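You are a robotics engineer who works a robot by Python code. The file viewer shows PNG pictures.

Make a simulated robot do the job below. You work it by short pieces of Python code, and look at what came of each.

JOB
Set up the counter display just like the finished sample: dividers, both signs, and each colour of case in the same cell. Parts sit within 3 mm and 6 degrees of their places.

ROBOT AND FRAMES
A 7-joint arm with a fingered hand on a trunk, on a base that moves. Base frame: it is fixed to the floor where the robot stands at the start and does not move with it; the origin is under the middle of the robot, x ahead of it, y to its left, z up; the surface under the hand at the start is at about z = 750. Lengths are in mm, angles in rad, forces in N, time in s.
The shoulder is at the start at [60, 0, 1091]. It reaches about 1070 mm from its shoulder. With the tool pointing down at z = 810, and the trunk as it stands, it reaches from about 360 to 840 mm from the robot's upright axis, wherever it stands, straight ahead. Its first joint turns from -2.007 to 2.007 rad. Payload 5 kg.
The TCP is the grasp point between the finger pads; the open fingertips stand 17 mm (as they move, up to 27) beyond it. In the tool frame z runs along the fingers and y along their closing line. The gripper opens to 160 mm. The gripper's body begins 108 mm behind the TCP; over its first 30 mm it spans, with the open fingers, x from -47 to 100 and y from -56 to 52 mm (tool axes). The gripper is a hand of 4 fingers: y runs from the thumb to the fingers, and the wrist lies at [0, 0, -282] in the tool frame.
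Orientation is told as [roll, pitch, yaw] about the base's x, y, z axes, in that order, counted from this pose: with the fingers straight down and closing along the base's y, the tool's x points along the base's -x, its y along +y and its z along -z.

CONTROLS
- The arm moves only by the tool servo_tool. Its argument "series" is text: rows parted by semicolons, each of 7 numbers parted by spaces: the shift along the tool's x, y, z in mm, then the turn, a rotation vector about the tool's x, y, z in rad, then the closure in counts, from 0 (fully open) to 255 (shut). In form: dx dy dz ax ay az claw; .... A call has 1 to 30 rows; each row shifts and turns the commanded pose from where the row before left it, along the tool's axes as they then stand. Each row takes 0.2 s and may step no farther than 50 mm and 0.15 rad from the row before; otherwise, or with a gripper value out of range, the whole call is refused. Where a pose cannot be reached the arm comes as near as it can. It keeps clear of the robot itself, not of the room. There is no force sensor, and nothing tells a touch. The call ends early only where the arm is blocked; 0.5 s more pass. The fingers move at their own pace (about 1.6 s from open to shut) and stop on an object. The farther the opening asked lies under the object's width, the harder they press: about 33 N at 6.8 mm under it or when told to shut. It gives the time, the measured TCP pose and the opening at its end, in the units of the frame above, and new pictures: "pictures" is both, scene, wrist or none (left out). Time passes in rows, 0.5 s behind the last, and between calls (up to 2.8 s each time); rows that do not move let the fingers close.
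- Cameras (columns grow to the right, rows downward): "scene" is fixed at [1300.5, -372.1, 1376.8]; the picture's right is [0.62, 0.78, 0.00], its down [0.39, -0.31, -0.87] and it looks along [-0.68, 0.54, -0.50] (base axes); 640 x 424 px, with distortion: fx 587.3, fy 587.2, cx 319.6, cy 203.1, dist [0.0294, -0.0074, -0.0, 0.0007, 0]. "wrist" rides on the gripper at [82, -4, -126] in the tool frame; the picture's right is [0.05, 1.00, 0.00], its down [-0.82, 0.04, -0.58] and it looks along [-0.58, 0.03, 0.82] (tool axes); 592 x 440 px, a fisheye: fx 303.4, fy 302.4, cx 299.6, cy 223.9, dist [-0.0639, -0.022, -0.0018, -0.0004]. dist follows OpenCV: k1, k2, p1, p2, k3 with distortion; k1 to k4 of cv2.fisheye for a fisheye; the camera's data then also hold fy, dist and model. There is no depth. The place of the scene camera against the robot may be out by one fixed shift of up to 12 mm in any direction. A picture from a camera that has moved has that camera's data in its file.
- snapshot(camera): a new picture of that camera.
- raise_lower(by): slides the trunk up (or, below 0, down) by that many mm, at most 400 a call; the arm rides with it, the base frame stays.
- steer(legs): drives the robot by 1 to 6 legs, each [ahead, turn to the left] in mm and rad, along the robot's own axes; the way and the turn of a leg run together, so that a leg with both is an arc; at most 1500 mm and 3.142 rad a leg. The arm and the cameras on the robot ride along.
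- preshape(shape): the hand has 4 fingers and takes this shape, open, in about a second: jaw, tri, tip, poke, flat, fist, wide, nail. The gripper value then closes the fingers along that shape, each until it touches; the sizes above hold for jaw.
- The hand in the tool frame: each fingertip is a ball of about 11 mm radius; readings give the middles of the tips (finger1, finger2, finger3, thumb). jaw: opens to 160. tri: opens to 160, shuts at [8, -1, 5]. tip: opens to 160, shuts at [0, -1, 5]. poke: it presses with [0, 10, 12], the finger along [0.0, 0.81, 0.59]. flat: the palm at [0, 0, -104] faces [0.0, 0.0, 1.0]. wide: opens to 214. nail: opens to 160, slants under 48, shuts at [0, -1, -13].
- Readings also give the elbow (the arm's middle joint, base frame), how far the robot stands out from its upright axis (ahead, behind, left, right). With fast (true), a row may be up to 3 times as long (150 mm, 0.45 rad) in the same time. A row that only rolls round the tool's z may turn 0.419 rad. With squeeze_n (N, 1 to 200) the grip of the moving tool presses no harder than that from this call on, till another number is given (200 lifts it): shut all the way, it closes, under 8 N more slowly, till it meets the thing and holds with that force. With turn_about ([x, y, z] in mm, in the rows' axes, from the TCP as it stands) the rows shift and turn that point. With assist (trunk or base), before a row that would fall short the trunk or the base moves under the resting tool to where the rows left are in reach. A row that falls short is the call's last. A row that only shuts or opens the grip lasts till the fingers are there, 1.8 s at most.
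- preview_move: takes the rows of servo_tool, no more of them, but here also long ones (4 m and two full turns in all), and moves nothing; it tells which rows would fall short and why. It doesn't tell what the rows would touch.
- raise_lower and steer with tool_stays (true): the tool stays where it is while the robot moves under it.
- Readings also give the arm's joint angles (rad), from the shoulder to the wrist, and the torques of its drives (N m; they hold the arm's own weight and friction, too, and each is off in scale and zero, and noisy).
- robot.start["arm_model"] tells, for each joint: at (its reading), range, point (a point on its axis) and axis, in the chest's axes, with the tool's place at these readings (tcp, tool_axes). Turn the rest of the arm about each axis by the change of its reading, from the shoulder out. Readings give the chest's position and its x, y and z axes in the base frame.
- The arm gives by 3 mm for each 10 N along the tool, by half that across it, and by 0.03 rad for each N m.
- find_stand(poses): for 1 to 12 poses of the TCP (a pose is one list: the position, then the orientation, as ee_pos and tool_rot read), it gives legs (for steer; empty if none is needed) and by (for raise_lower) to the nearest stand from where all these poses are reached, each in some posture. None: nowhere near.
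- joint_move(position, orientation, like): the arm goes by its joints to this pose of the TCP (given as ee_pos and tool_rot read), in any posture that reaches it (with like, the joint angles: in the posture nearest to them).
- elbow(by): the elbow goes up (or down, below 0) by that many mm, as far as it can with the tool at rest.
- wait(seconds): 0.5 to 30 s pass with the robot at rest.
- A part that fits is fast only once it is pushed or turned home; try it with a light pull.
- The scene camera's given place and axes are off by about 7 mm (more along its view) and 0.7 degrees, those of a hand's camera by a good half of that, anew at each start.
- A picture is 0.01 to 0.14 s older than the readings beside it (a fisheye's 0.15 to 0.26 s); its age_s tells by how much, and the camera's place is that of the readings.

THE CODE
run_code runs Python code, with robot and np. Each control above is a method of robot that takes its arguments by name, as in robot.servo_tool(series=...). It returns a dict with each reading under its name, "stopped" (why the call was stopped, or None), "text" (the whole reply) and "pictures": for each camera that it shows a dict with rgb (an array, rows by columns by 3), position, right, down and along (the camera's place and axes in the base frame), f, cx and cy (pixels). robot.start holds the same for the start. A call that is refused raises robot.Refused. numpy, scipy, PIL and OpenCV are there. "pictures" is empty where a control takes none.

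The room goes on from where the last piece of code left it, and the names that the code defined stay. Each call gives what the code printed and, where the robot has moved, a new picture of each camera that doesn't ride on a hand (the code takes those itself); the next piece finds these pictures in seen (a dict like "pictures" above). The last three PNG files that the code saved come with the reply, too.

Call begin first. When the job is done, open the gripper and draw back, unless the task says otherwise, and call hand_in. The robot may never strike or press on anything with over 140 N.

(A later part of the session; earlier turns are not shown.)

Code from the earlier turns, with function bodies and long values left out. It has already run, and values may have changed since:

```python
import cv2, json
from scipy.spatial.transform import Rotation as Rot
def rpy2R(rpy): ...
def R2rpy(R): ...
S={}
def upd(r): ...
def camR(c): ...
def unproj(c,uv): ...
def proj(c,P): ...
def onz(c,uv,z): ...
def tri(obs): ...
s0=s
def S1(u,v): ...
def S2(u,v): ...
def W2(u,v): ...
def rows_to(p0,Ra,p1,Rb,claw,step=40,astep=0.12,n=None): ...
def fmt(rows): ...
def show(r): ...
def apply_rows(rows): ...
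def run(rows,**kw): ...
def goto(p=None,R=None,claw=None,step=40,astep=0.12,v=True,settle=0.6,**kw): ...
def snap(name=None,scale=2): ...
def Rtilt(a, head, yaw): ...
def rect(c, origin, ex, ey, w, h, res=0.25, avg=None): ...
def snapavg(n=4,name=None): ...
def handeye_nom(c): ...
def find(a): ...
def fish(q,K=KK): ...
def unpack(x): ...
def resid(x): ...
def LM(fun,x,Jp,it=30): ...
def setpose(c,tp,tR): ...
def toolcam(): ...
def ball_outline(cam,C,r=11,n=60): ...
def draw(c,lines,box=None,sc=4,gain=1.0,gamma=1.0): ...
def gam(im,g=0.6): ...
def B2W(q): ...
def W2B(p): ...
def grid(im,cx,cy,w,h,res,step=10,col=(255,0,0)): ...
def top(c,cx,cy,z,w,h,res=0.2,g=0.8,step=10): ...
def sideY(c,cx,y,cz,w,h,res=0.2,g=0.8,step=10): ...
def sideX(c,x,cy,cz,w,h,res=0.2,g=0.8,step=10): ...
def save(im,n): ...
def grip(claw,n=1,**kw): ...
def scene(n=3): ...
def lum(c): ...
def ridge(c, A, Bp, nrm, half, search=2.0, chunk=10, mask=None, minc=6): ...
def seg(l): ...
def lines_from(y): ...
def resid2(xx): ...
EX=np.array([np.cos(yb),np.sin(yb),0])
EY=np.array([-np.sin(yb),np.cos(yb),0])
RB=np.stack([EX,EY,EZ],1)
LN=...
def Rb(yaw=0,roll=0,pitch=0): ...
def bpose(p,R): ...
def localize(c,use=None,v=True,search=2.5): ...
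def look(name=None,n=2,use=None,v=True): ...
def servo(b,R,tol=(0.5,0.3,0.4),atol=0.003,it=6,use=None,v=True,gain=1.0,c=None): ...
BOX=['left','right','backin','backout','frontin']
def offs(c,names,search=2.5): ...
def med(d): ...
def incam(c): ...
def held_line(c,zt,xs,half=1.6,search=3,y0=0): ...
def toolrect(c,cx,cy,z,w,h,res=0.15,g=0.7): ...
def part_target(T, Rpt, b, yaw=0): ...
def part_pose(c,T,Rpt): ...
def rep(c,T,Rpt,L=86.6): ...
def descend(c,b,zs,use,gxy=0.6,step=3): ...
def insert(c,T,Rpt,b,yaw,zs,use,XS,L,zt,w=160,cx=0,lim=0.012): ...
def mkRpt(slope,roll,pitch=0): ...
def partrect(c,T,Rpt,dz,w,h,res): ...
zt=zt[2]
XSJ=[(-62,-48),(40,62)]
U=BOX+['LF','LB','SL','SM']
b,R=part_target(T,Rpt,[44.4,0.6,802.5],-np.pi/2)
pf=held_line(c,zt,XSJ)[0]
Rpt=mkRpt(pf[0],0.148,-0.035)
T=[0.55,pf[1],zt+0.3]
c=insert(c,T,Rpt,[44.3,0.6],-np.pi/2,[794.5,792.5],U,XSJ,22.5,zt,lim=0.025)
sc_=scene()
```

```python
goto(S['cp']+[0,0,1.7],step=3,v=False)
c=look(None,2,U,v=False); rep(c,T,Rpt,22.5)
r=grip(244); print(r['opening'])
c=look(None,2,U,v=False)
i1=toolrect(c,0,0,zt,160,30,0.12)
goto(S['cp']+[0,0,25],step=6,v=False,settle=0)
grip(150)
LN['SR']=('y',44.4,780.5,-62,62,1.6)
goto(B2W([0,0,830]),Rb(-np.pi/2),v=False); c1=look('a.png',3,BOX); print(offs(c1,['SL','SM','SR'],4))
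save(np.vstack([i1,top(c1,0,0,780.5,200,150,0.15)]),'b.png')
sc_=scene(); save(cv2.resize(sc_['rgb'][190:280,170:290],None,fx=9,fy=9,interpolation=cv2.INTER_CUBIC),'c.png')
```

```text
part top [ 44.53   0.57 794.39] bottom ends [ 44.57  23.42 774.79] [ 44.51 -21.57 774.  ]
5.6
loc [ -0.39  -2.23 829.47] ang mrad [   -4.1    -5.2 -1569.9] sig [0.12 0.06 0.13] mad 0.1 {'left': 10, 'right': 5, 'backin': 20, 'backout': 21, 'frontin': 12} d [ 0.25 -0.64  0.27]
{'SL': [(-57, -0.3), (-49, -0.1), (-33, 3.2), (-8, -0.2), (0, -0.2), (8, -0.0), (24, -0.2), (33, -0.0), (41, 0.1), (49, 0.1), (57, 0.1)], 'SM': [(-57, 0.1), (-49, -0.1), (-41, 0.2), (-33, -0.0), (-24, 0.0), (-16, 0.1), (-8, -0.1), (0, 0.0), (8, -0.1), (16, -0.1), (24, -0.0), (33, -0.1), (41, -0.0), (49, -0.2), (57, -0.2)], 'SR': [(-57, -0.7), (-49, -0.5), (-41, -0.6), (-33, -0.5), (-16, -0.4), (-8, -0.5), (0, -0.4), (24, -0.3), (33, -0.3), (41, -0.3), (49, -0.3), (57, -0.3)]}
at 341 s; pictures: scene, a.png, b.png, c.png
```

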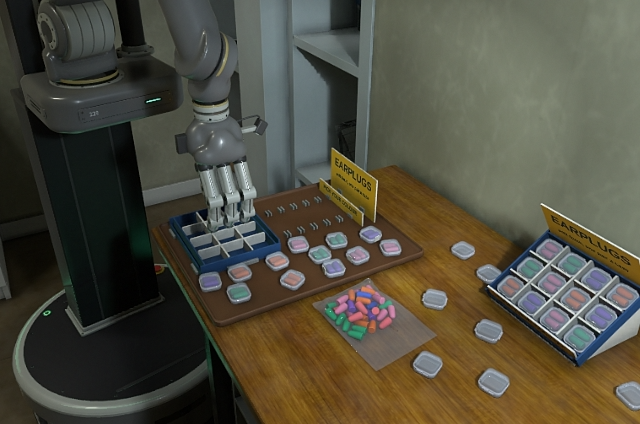

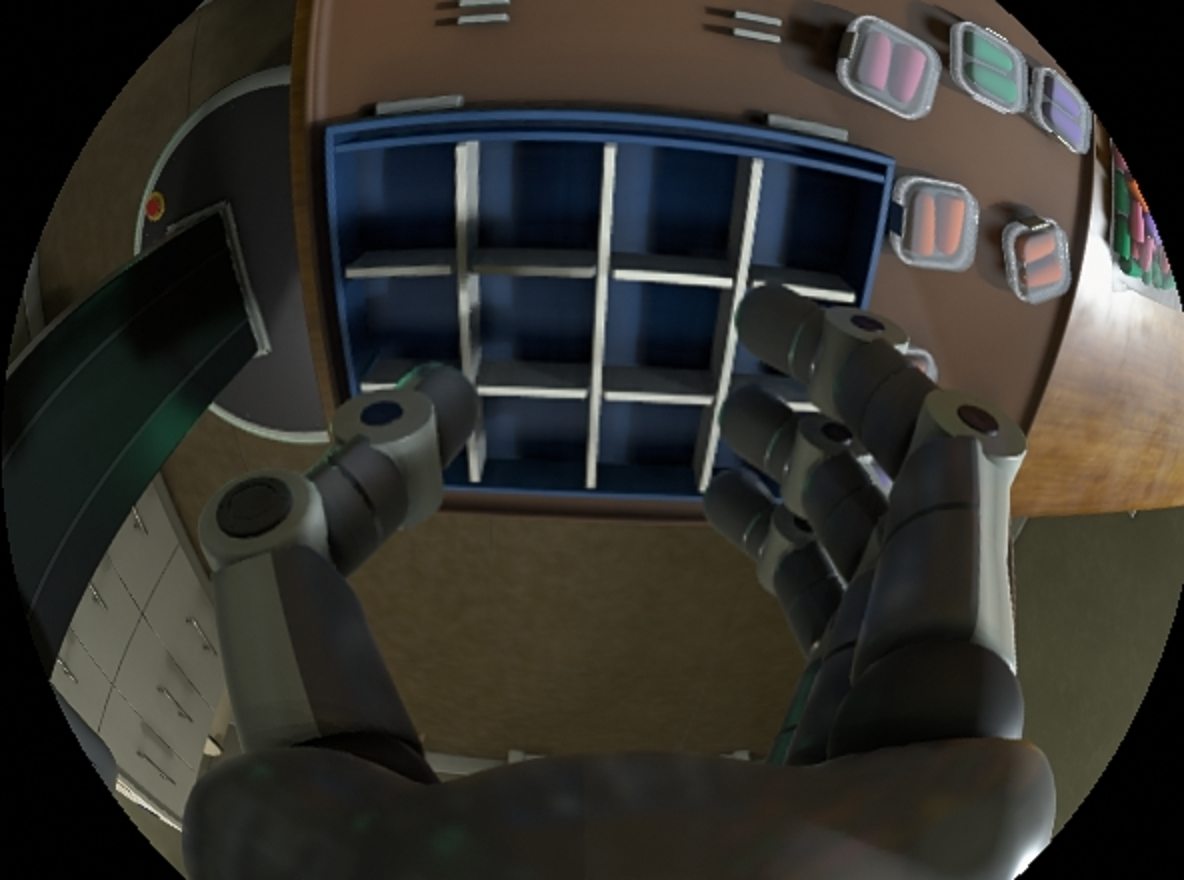

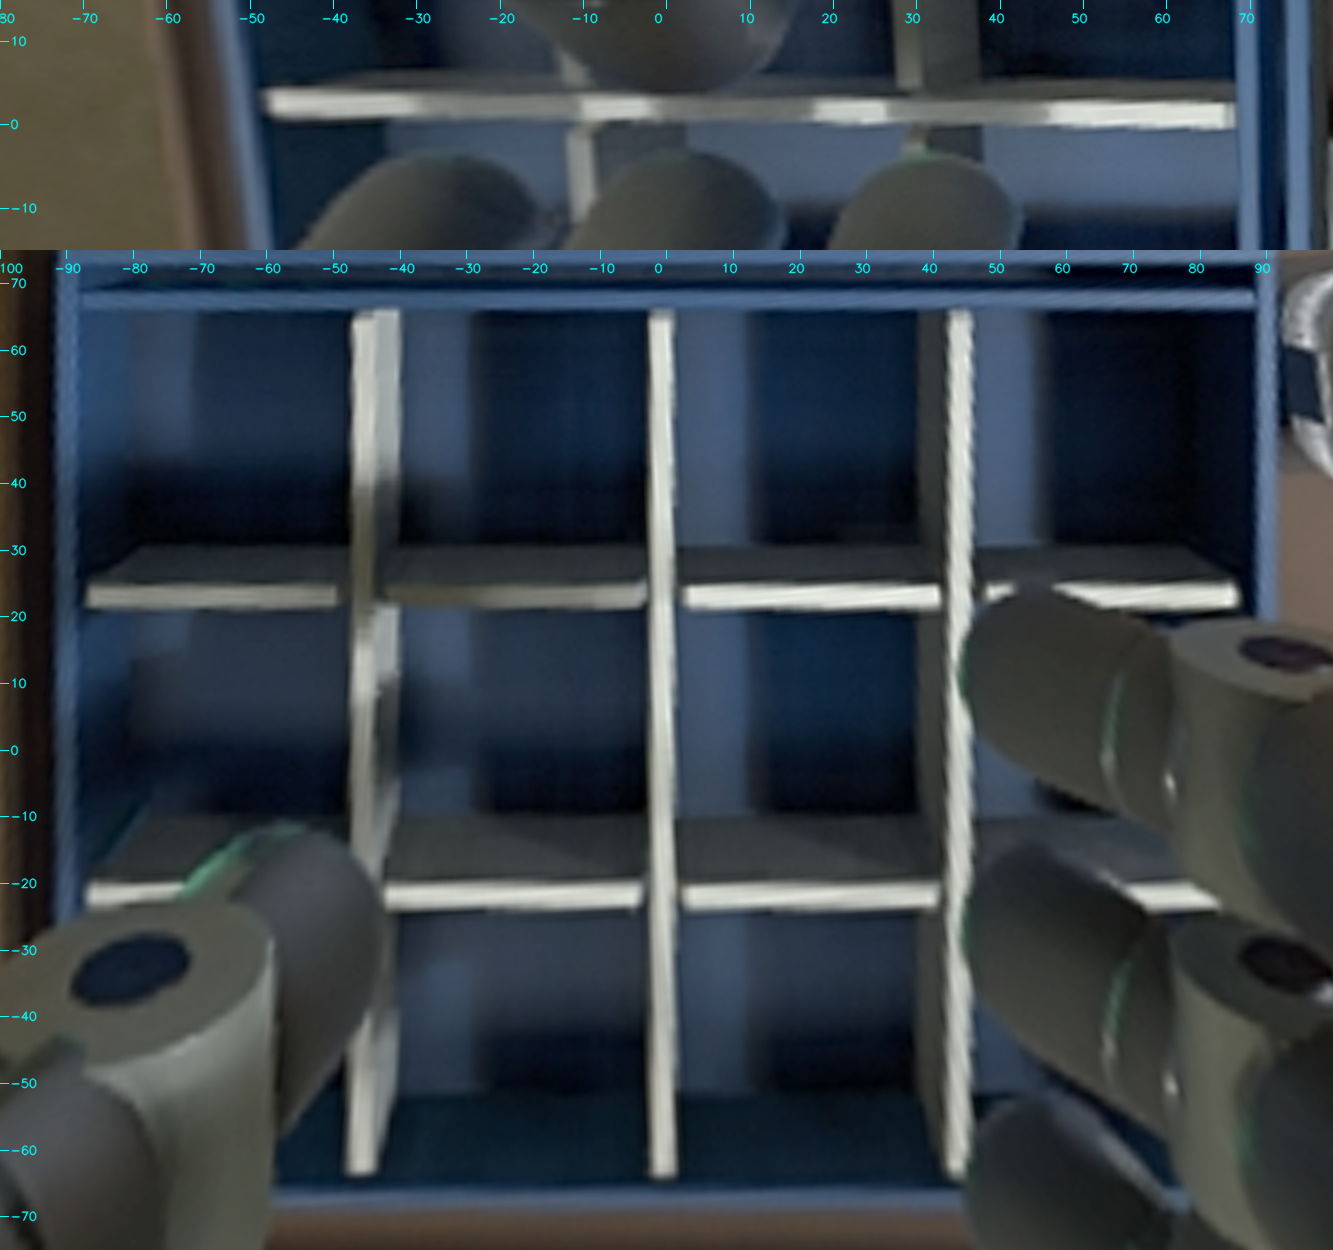

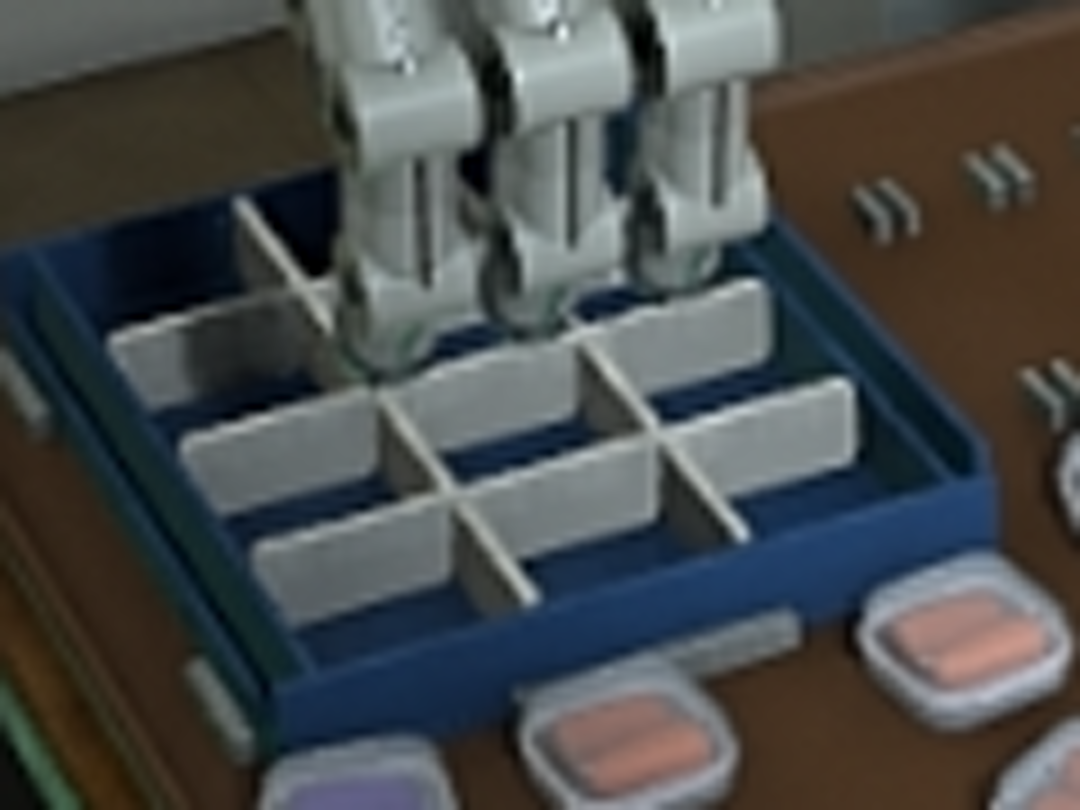

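```python
LN['SR']=('y',44.0,780.5,-62,62,1.6); del LN['S3']
GRID=['LF','LB','SL','SM','SR']; U=BOX+GRID
grip(60)
goto(B2W([20,-68,825]),Rb(),v=False); f1=look(None,4,U)
goto(B2W([20,-130,825]),Rb(),v=False); f2=look(None,4,U)
goto(B2W([20,75,830]),Rb(),v=False); f3=look(None,4,U)
LN['frontout']=('x',-74.65,770,-85,85,1.2)
save(np.vstack([top(f1,0,-72,770,200,30,0.15,0.6,5),top(f2,0,-72,770,200,30,0.15,0.6,5),top(f3,0,72,783,200,30,0.15,0.6,5),sideY(f2,0,-75.8,768,200,40,0.15,0.6,5)]),'a.png')
```

```text
loc [ 20.08 -70.24 824.42] ang mrad [-6.3 -5.4 -2.2] sig [0.08 0.07 0.14] mad 0.11 {'left': 12, 'right': 4, 'backin': 11, 'backout': 4, 'frontin': 21, 'LF': 20, 'LB': 13, 'SL': 15, 'SM': 10, 'SR': 8} d [ 0.38 -1.01 -0.88]
loc [  19.47 -132.39  826.05] ang mrad [-8.5 -5.6 -1.9] sig [0.12 0.11 0.25] mad 0.13 {'left': 14, 'backin': 16, 'backout': 7, 'frontin': 21, 'LF': 10, 'LB': 12, 'SL': 15, 'SM': 9} d [-0.48 -0.82 -0.85]
loc [ 18.68  72.   829.58] ang mrad [-7.1 -4.2 -2.8] sig [0.08 0.06 0.13] mad 0.12 {'left': 13, 'right': 6, 'backin': 18, 'backout': 19, 'frontin': 10, 'LF': 14, 'LB': 20, 'SL': 15, 'SM': 15, 'SR': 10} d [ 0.47 -1.02  0.08]
at 350 s; pictures: scene, a.png
```

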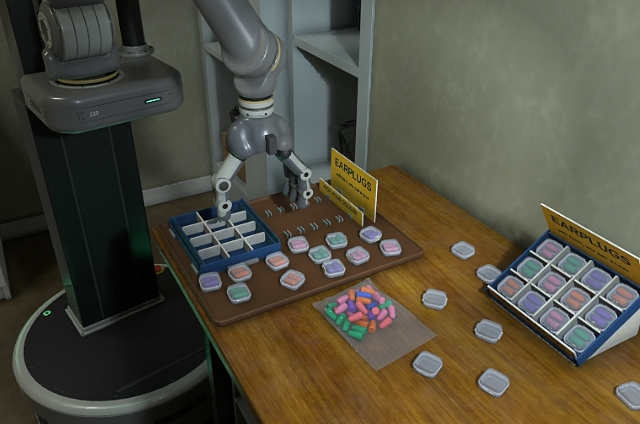

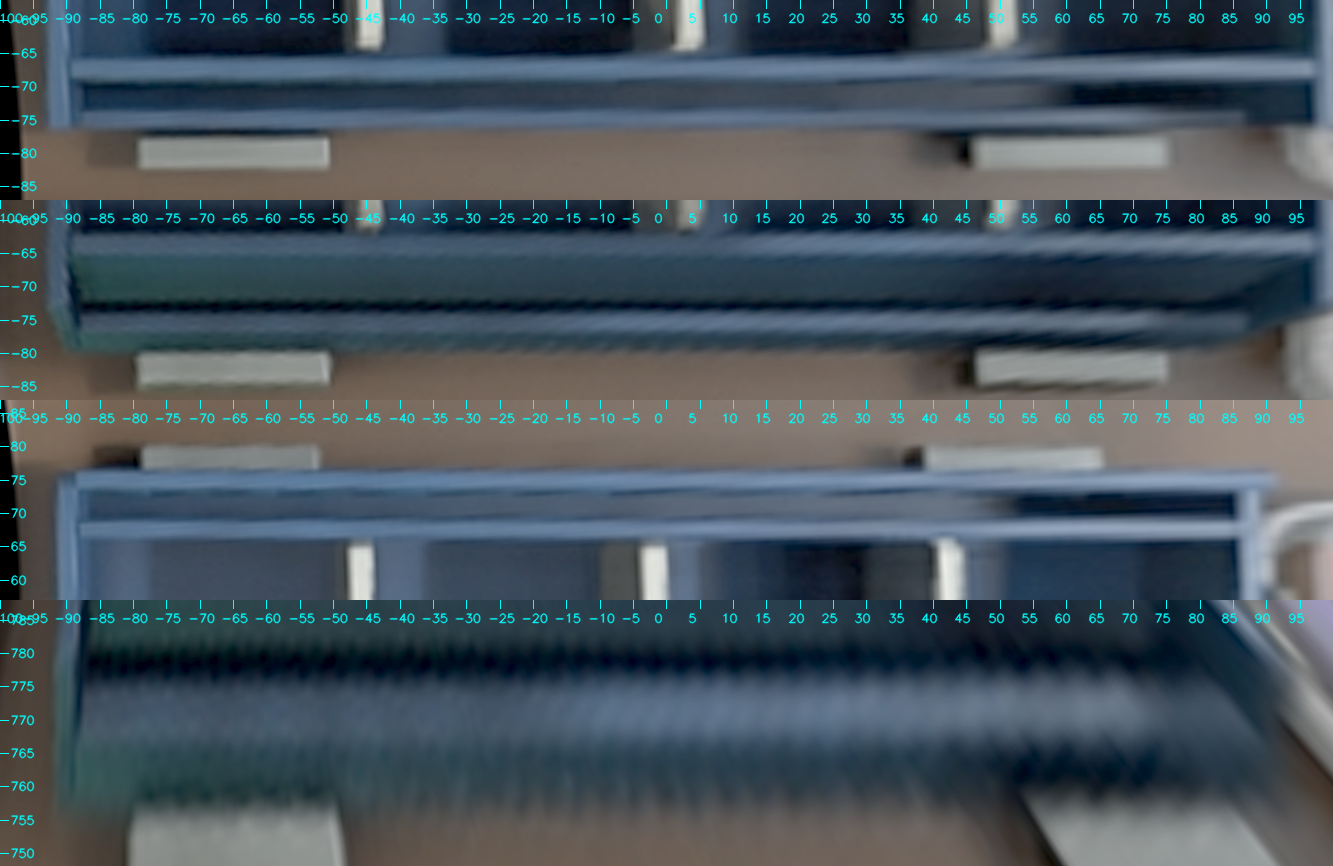

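```python
del LN['frontout']
goto(B2W([120,40,850]),v=False,settle=0)
CV=[]
for xx_,y_ in ((200,-35),(200,45),(200,135),(215,220)):
    goto(B2W([xx_,y_,815]),Rb(),v=False); CV.append(look(None,6,U+['ss']))
goto(B2W([215,150,850]),Rb(),v=False,settle=0)
for xx_,y_ in ((135,-25),(135,140)):
    goto(B2W([xx_,y_,850]),Rb(-np.pi),v=False,settle=0); goto(B2W([xx_,y_,820]),Rb(-np.pi),v=False); CV.append(look(None,6,U+['ss'])); goto(B2W([xx_,y_,850]),v=False,settle=0)
save(np.vstack([top(CV[1],140,45,772,150,80,0.12,0.9),top(CV[0],140,-40,772,150,90,0.12,0.9)]),'a.png')
save(top(CV[2],140,155,772,160,140,0.12,0.9),'b.png')
save(top(CV[3],140,225,772,160,120,0.12,0.9),'c.png')
```

```text
loc [201.27 -37.21 814.51] ang mrad [-5.1 -2.1  0.5] sig [0.15 0.42 0.59] mad 0.16 {'right': 8, 'backin': 3, 'backout': 2} d [-0.27 -0.51 -0.39]
loc [199.25  45.51 812.24] ang mrad [-6.  -4.  -1.4] sig [0.16 0.7  0.69] mad 0.02 {'right': 7} d [-0.28 -0.    0.04]
loc [201.18 133.33 815.36] ang mrad [-6.  -3.  -1.4] sig [0.18 0.7  0.69] mad 0.02 {'right': 9} d [ 0.3  -0.   -0.04]
no lines
loc [162.19  32.34 818.31] ang mrad [   1.1  -27.1 2074.5] sig [0.39 0.15 0.34] mad 0.12 {'backin': 2, 'frontin': 21, 'LF': 2, 'LB': 2, 'SL': 3, 'SM': 2, 'SR': 4} d [ 0.51 -1.04 -0.69]
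loc [169.07  37.35 819.29] ang mrad [   0.5  -26.  2075.1] sig [0.44 0.18 0.41] mad 0.08 {'backout': 2, 'frontin': 21, 'LF': 2, 'SL': 5, 'SM': 4, 'SR': 4} d [ 0.19 -0.43  0.09]
at 367 s; pictures: scene, a.png, b.png, c.png
```

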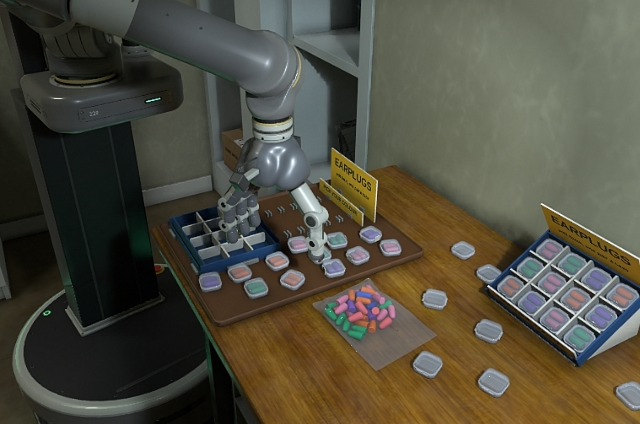

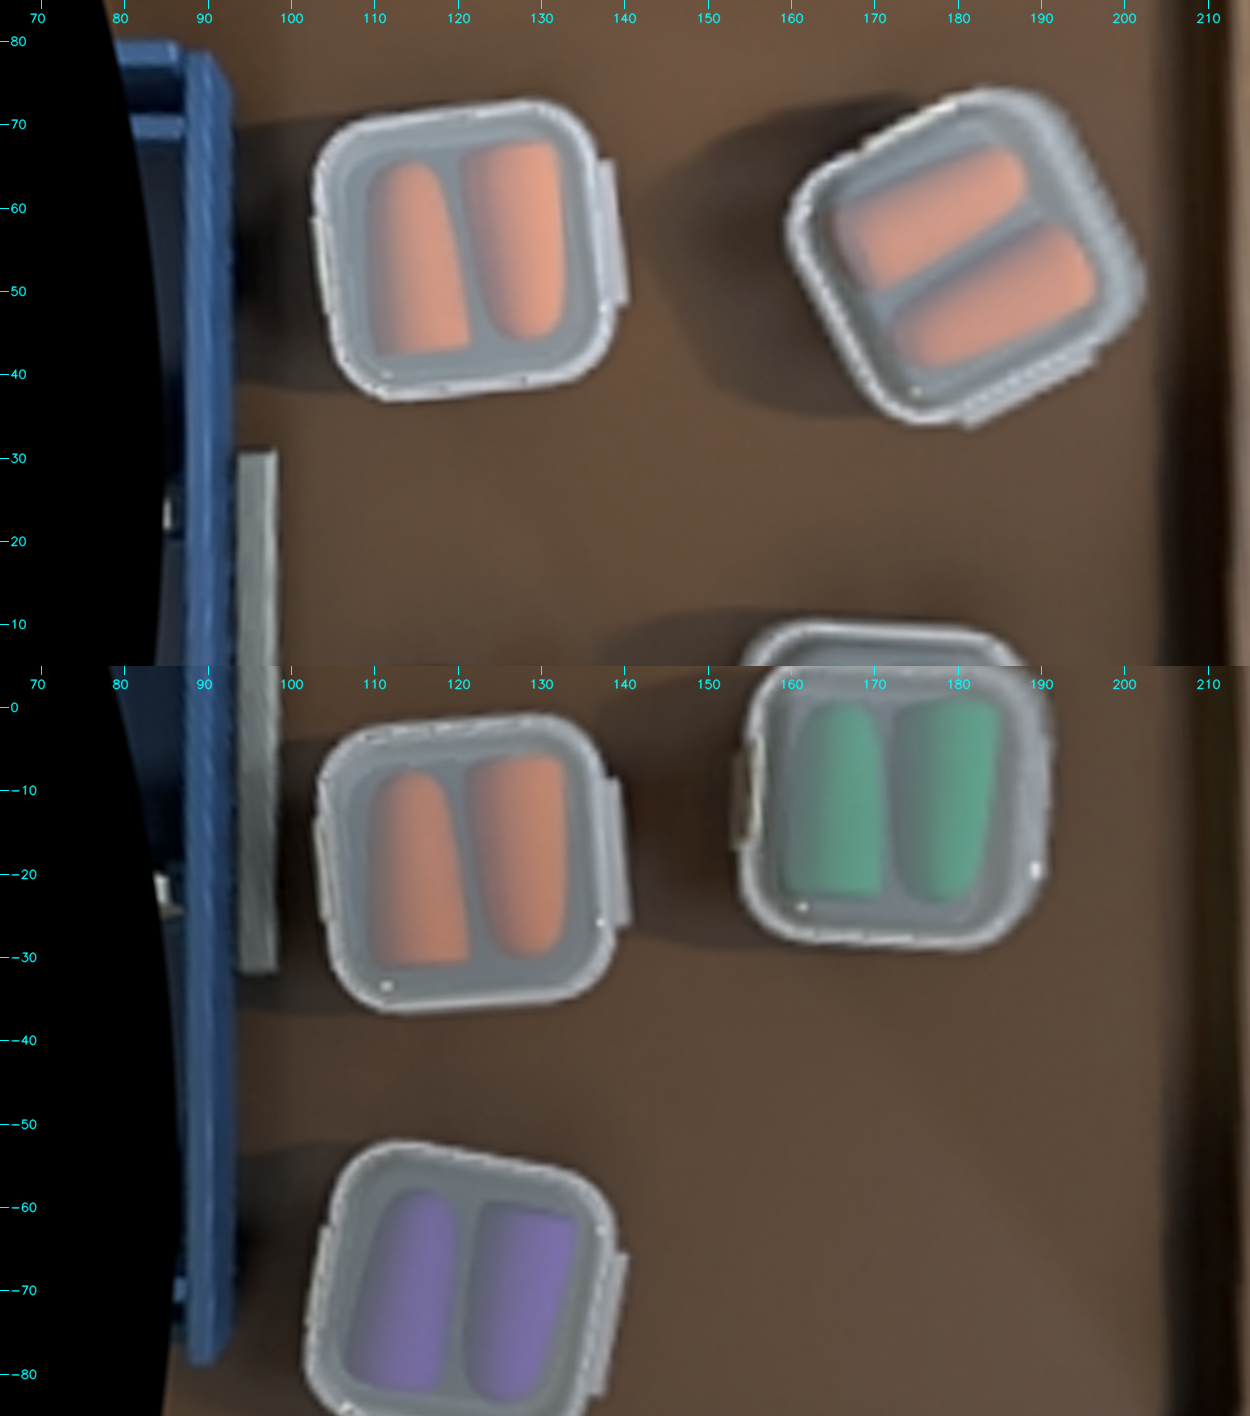

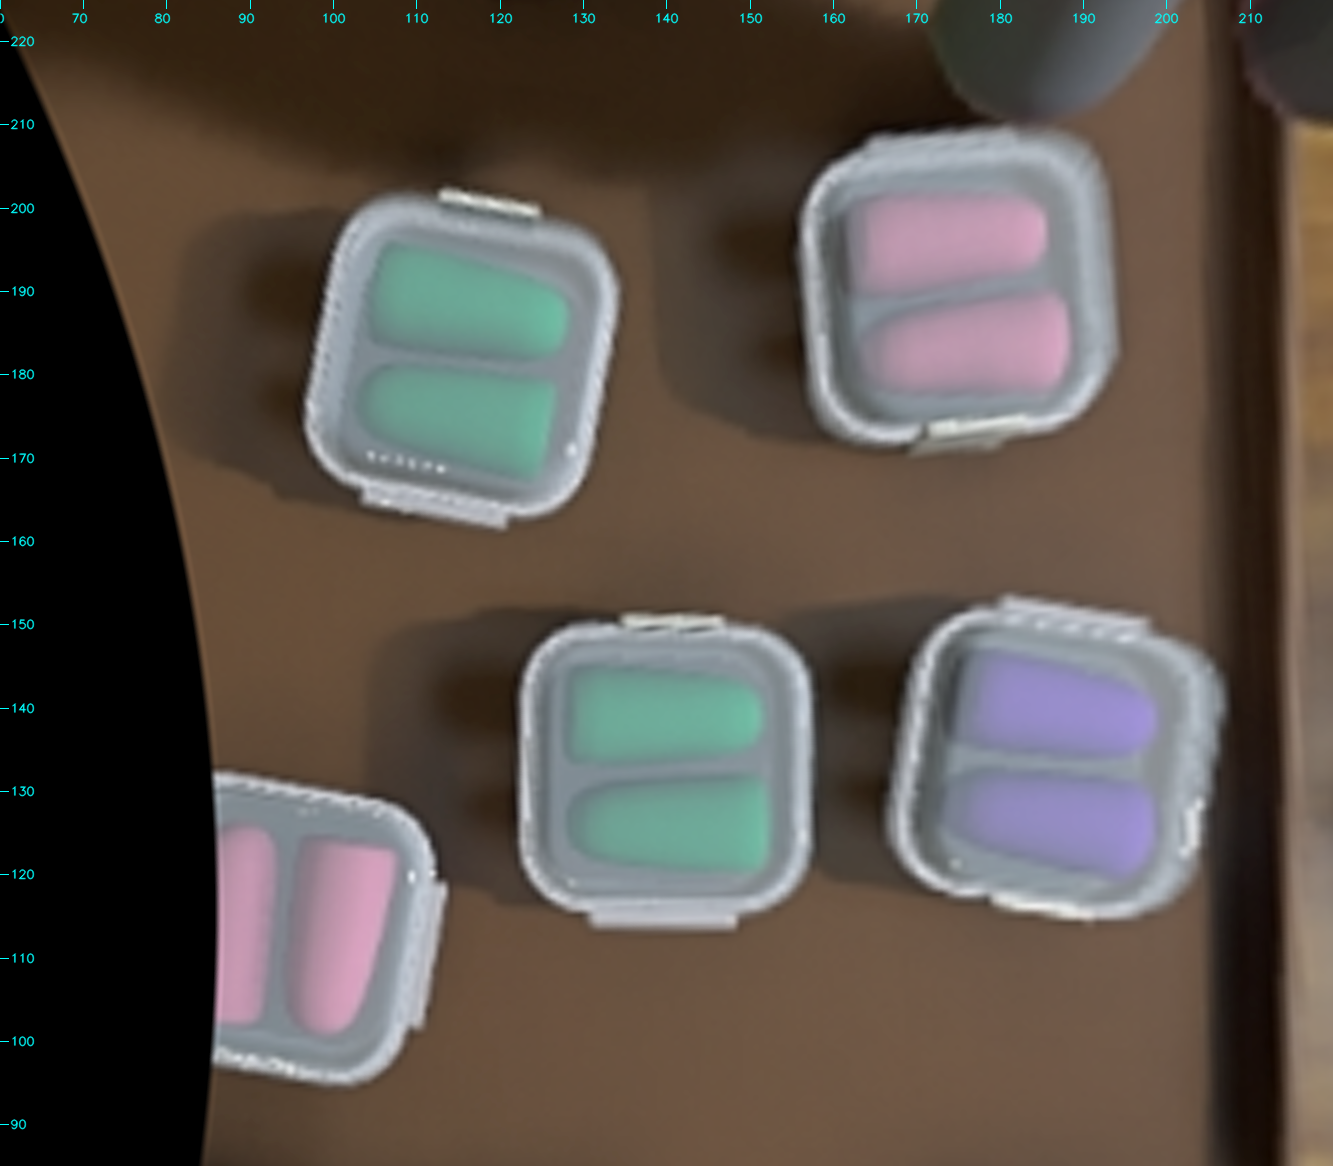

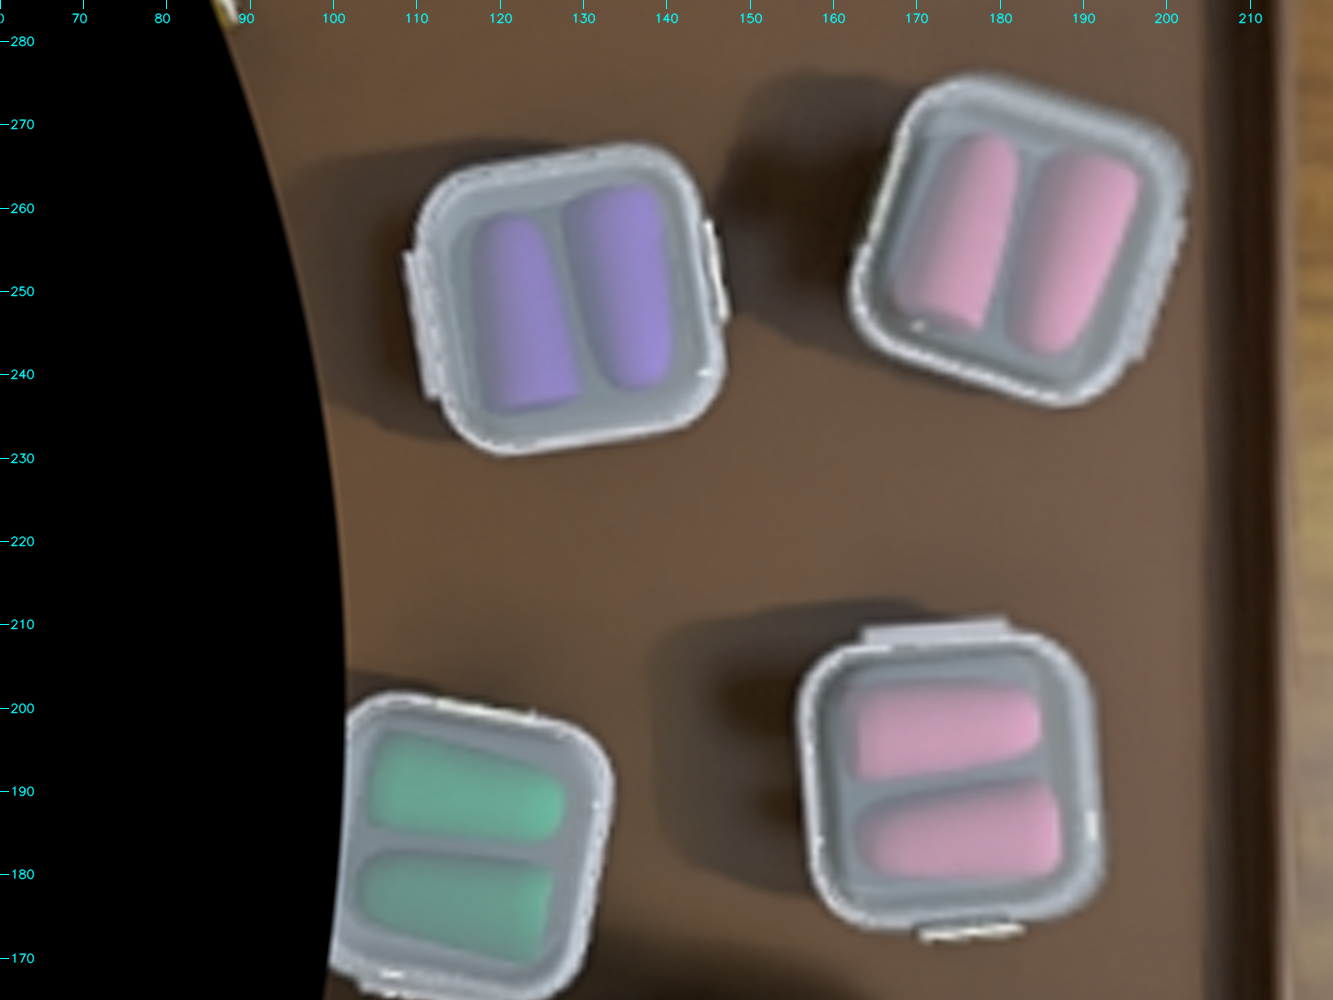

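```python
print(S['r']['text']); print(bpose(S['p'],S['R']))
for c in CV: print(c['rd']['t'],W2B(c['tp']),W2B(c['cp']),c['rd']['joint angles'])
ims=[top(c,150,-10,772,140,170,0.33,0.8,20) for c in (f1,f3,CV[0],CV[1],CV[4],CV[5])]
save(np.vstack([np.hstack(ims[:3]),np.hstack(ims[3:])]),'a.png')
sc_=scene(); save(np.vstack([cv2.resize(k['rgb'][190:330,150:430],None,fx=4,fy=4,interpolation=cv2.INTER_CUBIC) for k in (s0,sc_)]),'b.png')
```

```text
t: 367.2
ee_pos: [638.0, 79.9, 848.3]
tool_rot: [-0.023, 0.012, 1.917]
opening: 121.1
shape: jaw
fingertips: [[29.5, 72.2, 6.5], [-0.9, 71.0, 7.5], [-29.7, 72.1, 6.0], [-0.2, -74.0, 5.3]]
joint angles: [0.642, 1.086, 1.206, 1.689, -1.517, 1.395, -3.011]
joint torques: [-1.23, -24.54, 11.59, -4.19, 0.2, 0.21, 0.0]
elbow: [362.2, -177.7, 1259.7]
joints allow a turn about the tool's z of: [6.283, 0.0]
trunk travel left (down, up): [-700.0, 290.0]
robot x, y, heading: [-1.0, -2.5, -0.003]
stands out: [733.0, 302.0, 345.0, 345.0]
chest position: [1.1, 0.1, 1090.8]
chest axes: [[1.0, 0.0, -0.0006], [0.0, 1.0, 0.0], [0.0006, 0.0, 1.0]]
(array([168.41,  36.89, 848.3 ]), array([ 0.  , -0.03,  2.08]))
352.7 [201.55 -36.7  814.9 ] [200. -35. 815.] [0.218, 0.775, 0.316, 1.611, -0.564, 0.939, -1.428]
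354.1 [199.54  45.51 812.2 ] [200.  45. 815.] [0.079, 0.812, 0.314, 1.541, -0.576, 0.977, -1.316]
355.7 [200.88 133.33 815.4 ] [200. 135. 815.] [-0.068, 0.878, 0.311, 1.401, -0.597, 1.063, -1.232]
357.3 [216.22 217.91 813.5 ] [215. 220. 815.] [-0.211, 1.012, 0.295, 1.134, -0.634, 1.216, -1.218]
363.8 [161.68  33.38 819.  ] [135. -25. 820.] [0.689, 1.243, 1.306, 1.719, -1.73, 1.499, -2.976]
366.6 [168.87  37.78 819.2 ] [135. 140. 820.] [0.628, 1.134, 1.182, 1.688, -1.557, 1.365, -2.979]
at 367 s; pictures: a.png, b.png
```

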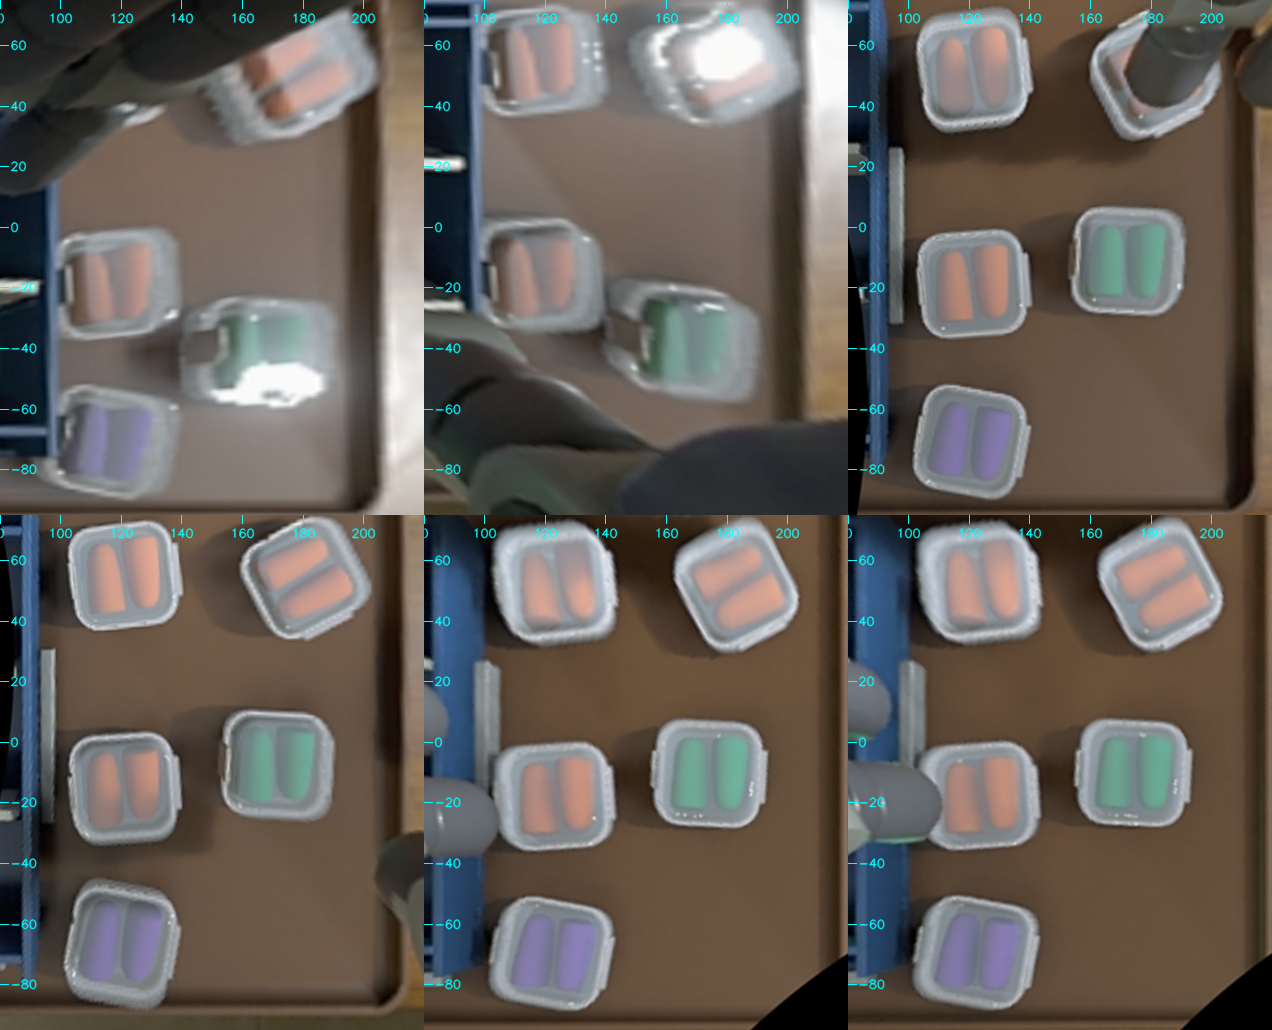

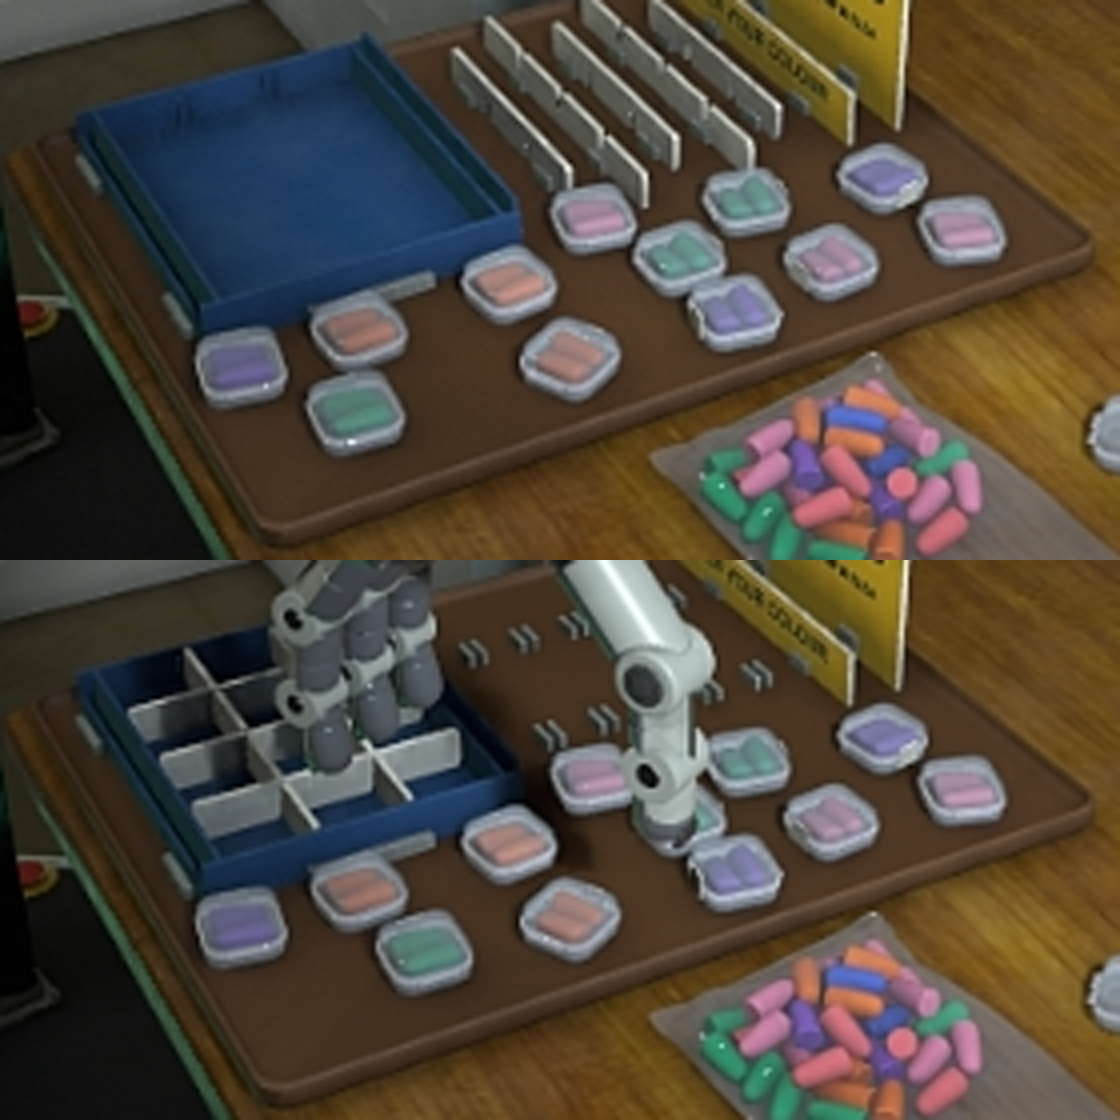

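```python
def sync(): 
    upd(robot.wait(seconds=0.5)); S['cp']=S['p'].copy(); S['cR']=S['R'].copy()
def run(rows,**kw):
    for i in range(0,len(rows),30):
        ch=rows[i:i+30]
        r=upd(robot.servo_tool(series=fmt(ch),**kw))
        S['claw']=ch[-1][6]; apply_rows(ch)
        bad=np.linalg.norm(S['p']-S['cp'])>10 or np.linalg.norm(Rot.from_matrix(S['R']@S['cR'].T).as_rotvec())>0.06
        if r['stopped'] or bad or 'short' in r['text']:
            print('PROBLEM',r['stopped'],S['p']-S['cp']); print(r['text']); sync(); raise RuntimeError('stopped or short')
    return r
def yaw_of(R):
    y=np.arctan2(*(RB.T@(-R[:,0]))[[1,0]])
    return y-2*np.pi if y>2.2 else y
def travel(b,R,step=30,settle=0,**kw):
    # move with a turn that stays inside the wrist's range
    y0,y1=yaw_of(S['cR']),yaw_of(R); p=B2W(b)
    if abs(y1-y0)>2.0:
        goto((S['cp']+p)/2,Rb((y0+y1)/2),step=step,v=False,settle=0)
    return goto(p,R,step=step,v=False,settle=settle,**kw)
sync()
goto(S['cp']+[0,0,80],v=False)
travel([120,40,950],Rb(0),settle=0.5); print(S['r']['joint angles'],S['r']['elbow'])
r=upd(robot.elbow(by=250)); print(r['text']); sync()
```

```text
PROBLEM None [ -1.5   1.9 -61.3]
t: 368.3
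ee_pos: [636.1, 82.0, 867.1]
tool_rot: [-0.028, 0.019, 1.906]
opening: 121.1
shape: jaw
fingertips: [[29.5, 72.2, 6.5], [-0.9, 71.0, 7.5], [-29.7, 72.1, 6.0], [-0.2, -74.0, 5.3]]
joint angles: [0.674, 1.119, 1.299, 1.695, -1.602, 1.494, -3.011]
joint torques: [-0.92, -24.22, 11.92, -3.96, 0.12, 0.18, -0.02]
elbow: [359.3, -187.9, 1246.6]
out of reach, approached as far as the arm can: row 1 (row 1: joint 7 at its end (1 is at the shoulder); short by 20.0 mm and 0.017 rad)
joints allow a turn about the tool's z of: [5.934, 0.0]
trunk travel left (down, up): [-700.0, 290.0]
robot x, y, heading: [-1.0, -2.5, -0.003]
stands out: [730.0, 302.0, 345.0, 345.0]
chest position: [0.3, 0.1, 1089.8]
chest axes: [[1.0, 0.0, -0.0002], [0.0, 1.0, -0.0002], [0.0002, 0.0002, 1.0]]
Traceback (most recent call last):
  File "code60", line 23, in <module>
    goto(S['cp']+[0,0,80],v=False)
    ~~~~^^^^^^^^^^^^^^^^^^^^^^^^^^
  File "code5", line 21, in goto
    r=run(rows_to(S['cp'],S['cR'],p,R,claw,step,astep),**kw)
  File "code60", line 11, in run
    print('PROBLEM',r['stopped'],S['p']-S['cp']); print(r['text']); sync(); raise RuntimeError('stopped or short')
                                                                            ^^^^^^^^^^^^^^^^^^^^^^^^^^^^^^^^^^^^^^
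RuntimeError: stopped or short
at 369 s; pictures: scene
```

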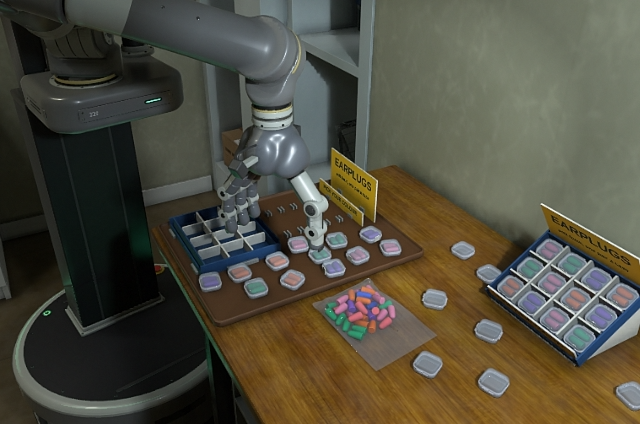

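```python
r=upd(robot.servo_tool(series='0 0 0 0 0 0.14 60; 0 0 0 0 0 0.14 60; 0 0 0 0 0 0.14 60; 0 0 0 0 0 0.14 60')); sync(); print(bpose(S['p'],S['R']),S['r']['joint angles'])
goto(S['cp']+[0,0,60])
travel([120,40,950],Rb(0),settle=0.5); print(S['r']['joint angles'],S['r']['elbow'])
r=upd(robot.elbow(by=250)); print(r['text']); sync()
```

```text
(array([166.61,  36.7 , 868.9 ]), array([-0.  , -0.03,  1.51])) [0.679, 1.127, 1.307, 1.695, -1.614, 1.501, -2.452]
at [637.3  79.3 929.1] [-0.035, -0.001, 1.347] err [ 1.1 -0.7  0.2] aerr [0.0, 0.0, 0.0] open 121.1 q7 -2.534
[0.749, 0.976, 1.414, 1.763, -1.475, 1.593, -0.99] [324.7, -192.2, 1306.1]
t: 378.5
ee_pos: [591.0, 90.6, 951.0]
tool_rot: [-0.002, 0.0, -0.155]
opening: 121.1
shape: jaw
fingertips: [[29.5, 72.2, 6.5], [-0.9, 71.0, 7.5], [-29.7, 72.1, 6.0], [-0.2, -74.0, 5.3]]
joint angles: [-0.091, 0.426, 0.098, 1.761, -0.354, 1.122, -1.511]
joint torques: [-1.18, -22.43, 0.67, -9.66, 0.04, 0.18, 0.07]
elbow: [256.4, 21.9, 1426.6]
out of reach, approached as far as the arm can: row 1
trunk travel left (down, up): [-700.0, 290.0]
robot x, y, heading: [-1.0, -2.5, -0.003]
stands out: [649.0, 302.0, 345.0, 345.0]
chest position: [1.1, 1.0, 1091.4]
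chest axes: [[1.0, 0.0, -0.0001], [0.0, 1.0, -0.0001], [0.0001, 0.0001, 1.0]]
at 379 s; pictures: scene
```

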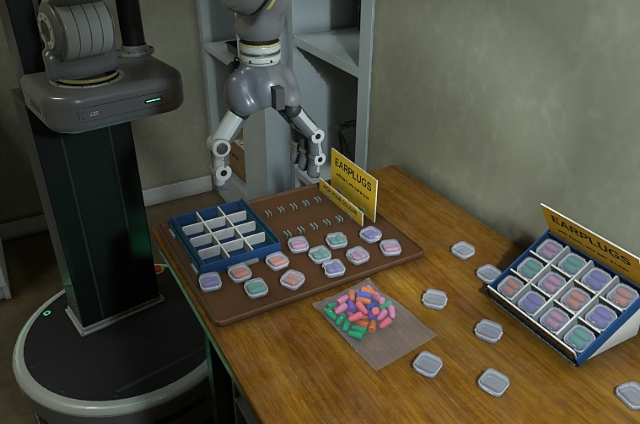

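```python
grip(234)
Rg=Rb(0,0.085)
travel([0,200,920],Rg); travel([0,288.3,900],Rg,step=20); travel([0,288.3,872],Rg,step=10,settle=0.6)
U=BOX+GRID+['ss']
c=look('a.png',3,U); print(offs(c,['bs'],4))
save(top(c,0,288.7,852.7,200,40,0.15),'b.png')
```

```text
loc [  0.2  289.51 873.58] ang mrad [84.1  4.2  0.7] sig [0.27 0.12 0.3 ] mad 0.08 {'right': 8, 'backin': 2, 'LB': 16, 'SL': 6, 'SM': 12, 'SR': 14, 'ss': 13} d [-0.93  0.78  0.08]
{'bs': [(-78, 0.3), (-70, 0.3), (-62, 0.3), (-53, 0.3), (-45, 0.3), (29, 0.3), (45, -0.2), (53, 0.3), (70, 0.0), (78, 0.2)]}
at 387 s; pictures: scene, a.png, b.png
```

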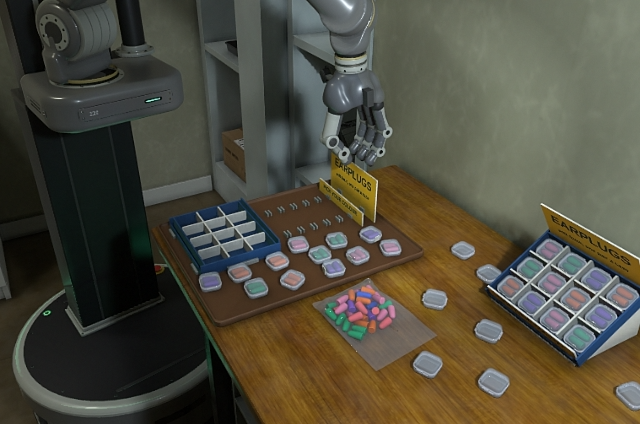

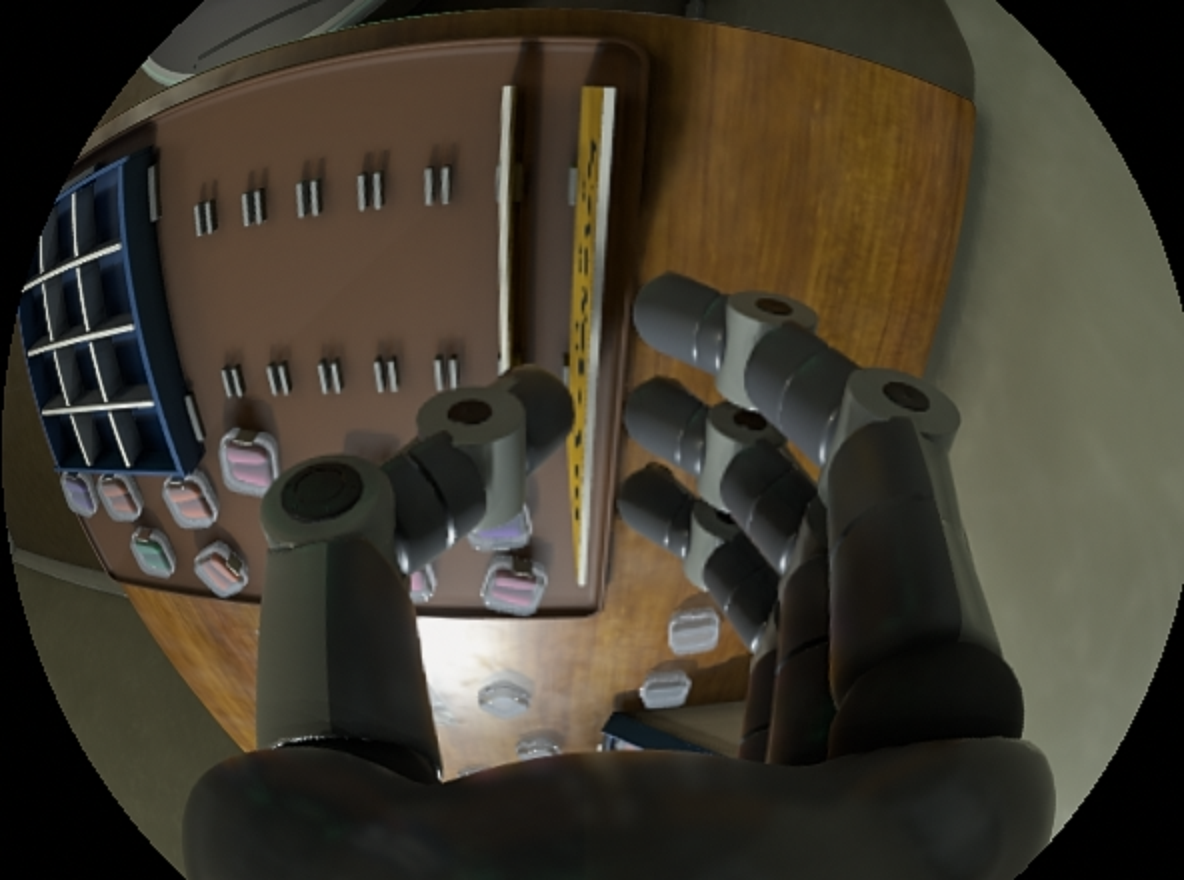

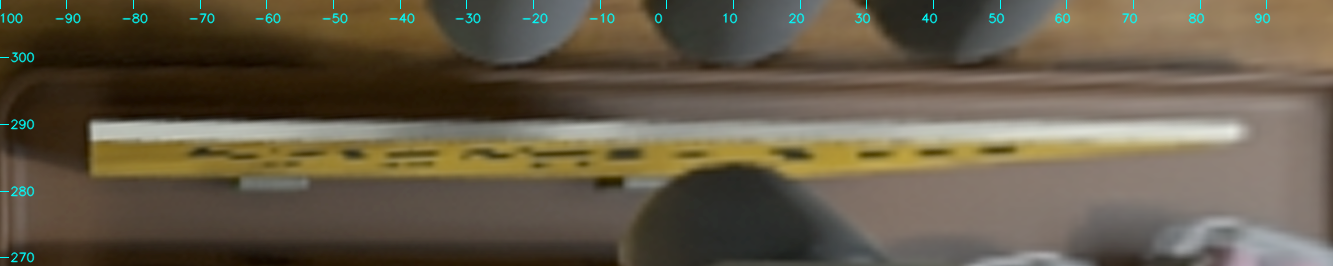

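```python
c=descend(c,[0,288.3],[860,850.5],U)
r=grip(255,squeeze_n=15); print(r['opening'],r['fingertips'])
cg=look(None,2,U); zt=(cg['eR'].T@(B2W([0,288.8,852.7])-cg['ep'])); print('top in tool',zt); zt=zt[2]
xl=cg['eR'].T@EX; print(xl*1000)
goto(S['cp']+[0,0,18],step=3,v=False,settle=0); goto(S['cp']+[0,0,27],step=10,v=False)
c=look(None,3,U)
XSB=[(-84,-48),(44,84)]
def held_line(c,zt,xs,half=1.55,search=3,y0=0):
    t=incam(c); t['g']=c['rgb'][...,2].astype(float); out=[]
    for a,b in xs:
        for k in ridge(t,[a,y0,zt],[b,y0,zt],np.array([0,1.,0]),half,search=search,chunk=6):
            if 2.4<k[2]<3.8: out.append((a+k[4],k[1]+y0))
    out=np.array(out); pf=np.polyfit(out[:,0],out[:,1],1)
    res=out[:,1]-np.polyval(pf,out[:,0]); ok=np.abs(res)<0.4
    if ok.sum()>3: pf=np.polyfit(out[ok,0],out[ok,1],1)
    return pf,out
for cc in (cg,c): print(held_line(cc,zt,XSB)[0]*[1000,1])
save(np.vstack([toolrect(cg,0,0,zt,200,30),toolrect(c,0,0,zt,200,30),toolrect(cg,0,-6,zt+94.8,200,40),toolrect(c,0,-6,zt+94.8,200,40)]),'b.png')
```

```text
at [ -0.34 289.21 860.15] cmd-act [ 0.22 -1.63 -1.73]
  at [  0.03 288.3  850.65] cmd-act [ 0.05 -1.27 -1.88]
0.0 [[29.6, 9.2, 6.4], [-0.1, 9.3, 7.3], [-31.0, 9.2, 5.2], [0.1, -12.2, 3.8]]
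loc [  0.17 288.33 850.47] ang mrad [84.3  4.2 -0.6] sig [0.27 0.1  0.29] mad 0.07 {'right': 8, 'backin': 2, 'backout': 3, 'LB': 14, 'SL': 4, 'SM': 9, 'SR': 13, 'ss': 13} d [-0.33  1.32 -0.03]
top in tool [ 0.18  0.66 -2.18]
[-999.99    0.99   -4.2 ]
loc [  0.73 289.27 895.57] ang mrad [83.8  4.1  0.4] sig [0.27 0.14 0.3 ] mad 0.07 {'left': 3, 'right': 7, 'backin': 2, 'backout': 4, 'LF': 2, 'LB': 18, 'SL': 9, 'SM': 15, 'SR': 10, 'ss': 13} d [0.25 0.84 0.97]
[-7.95 -0.1 ]
[-18.25   0.01]
at 396 s; pictures: scene, b.png
```

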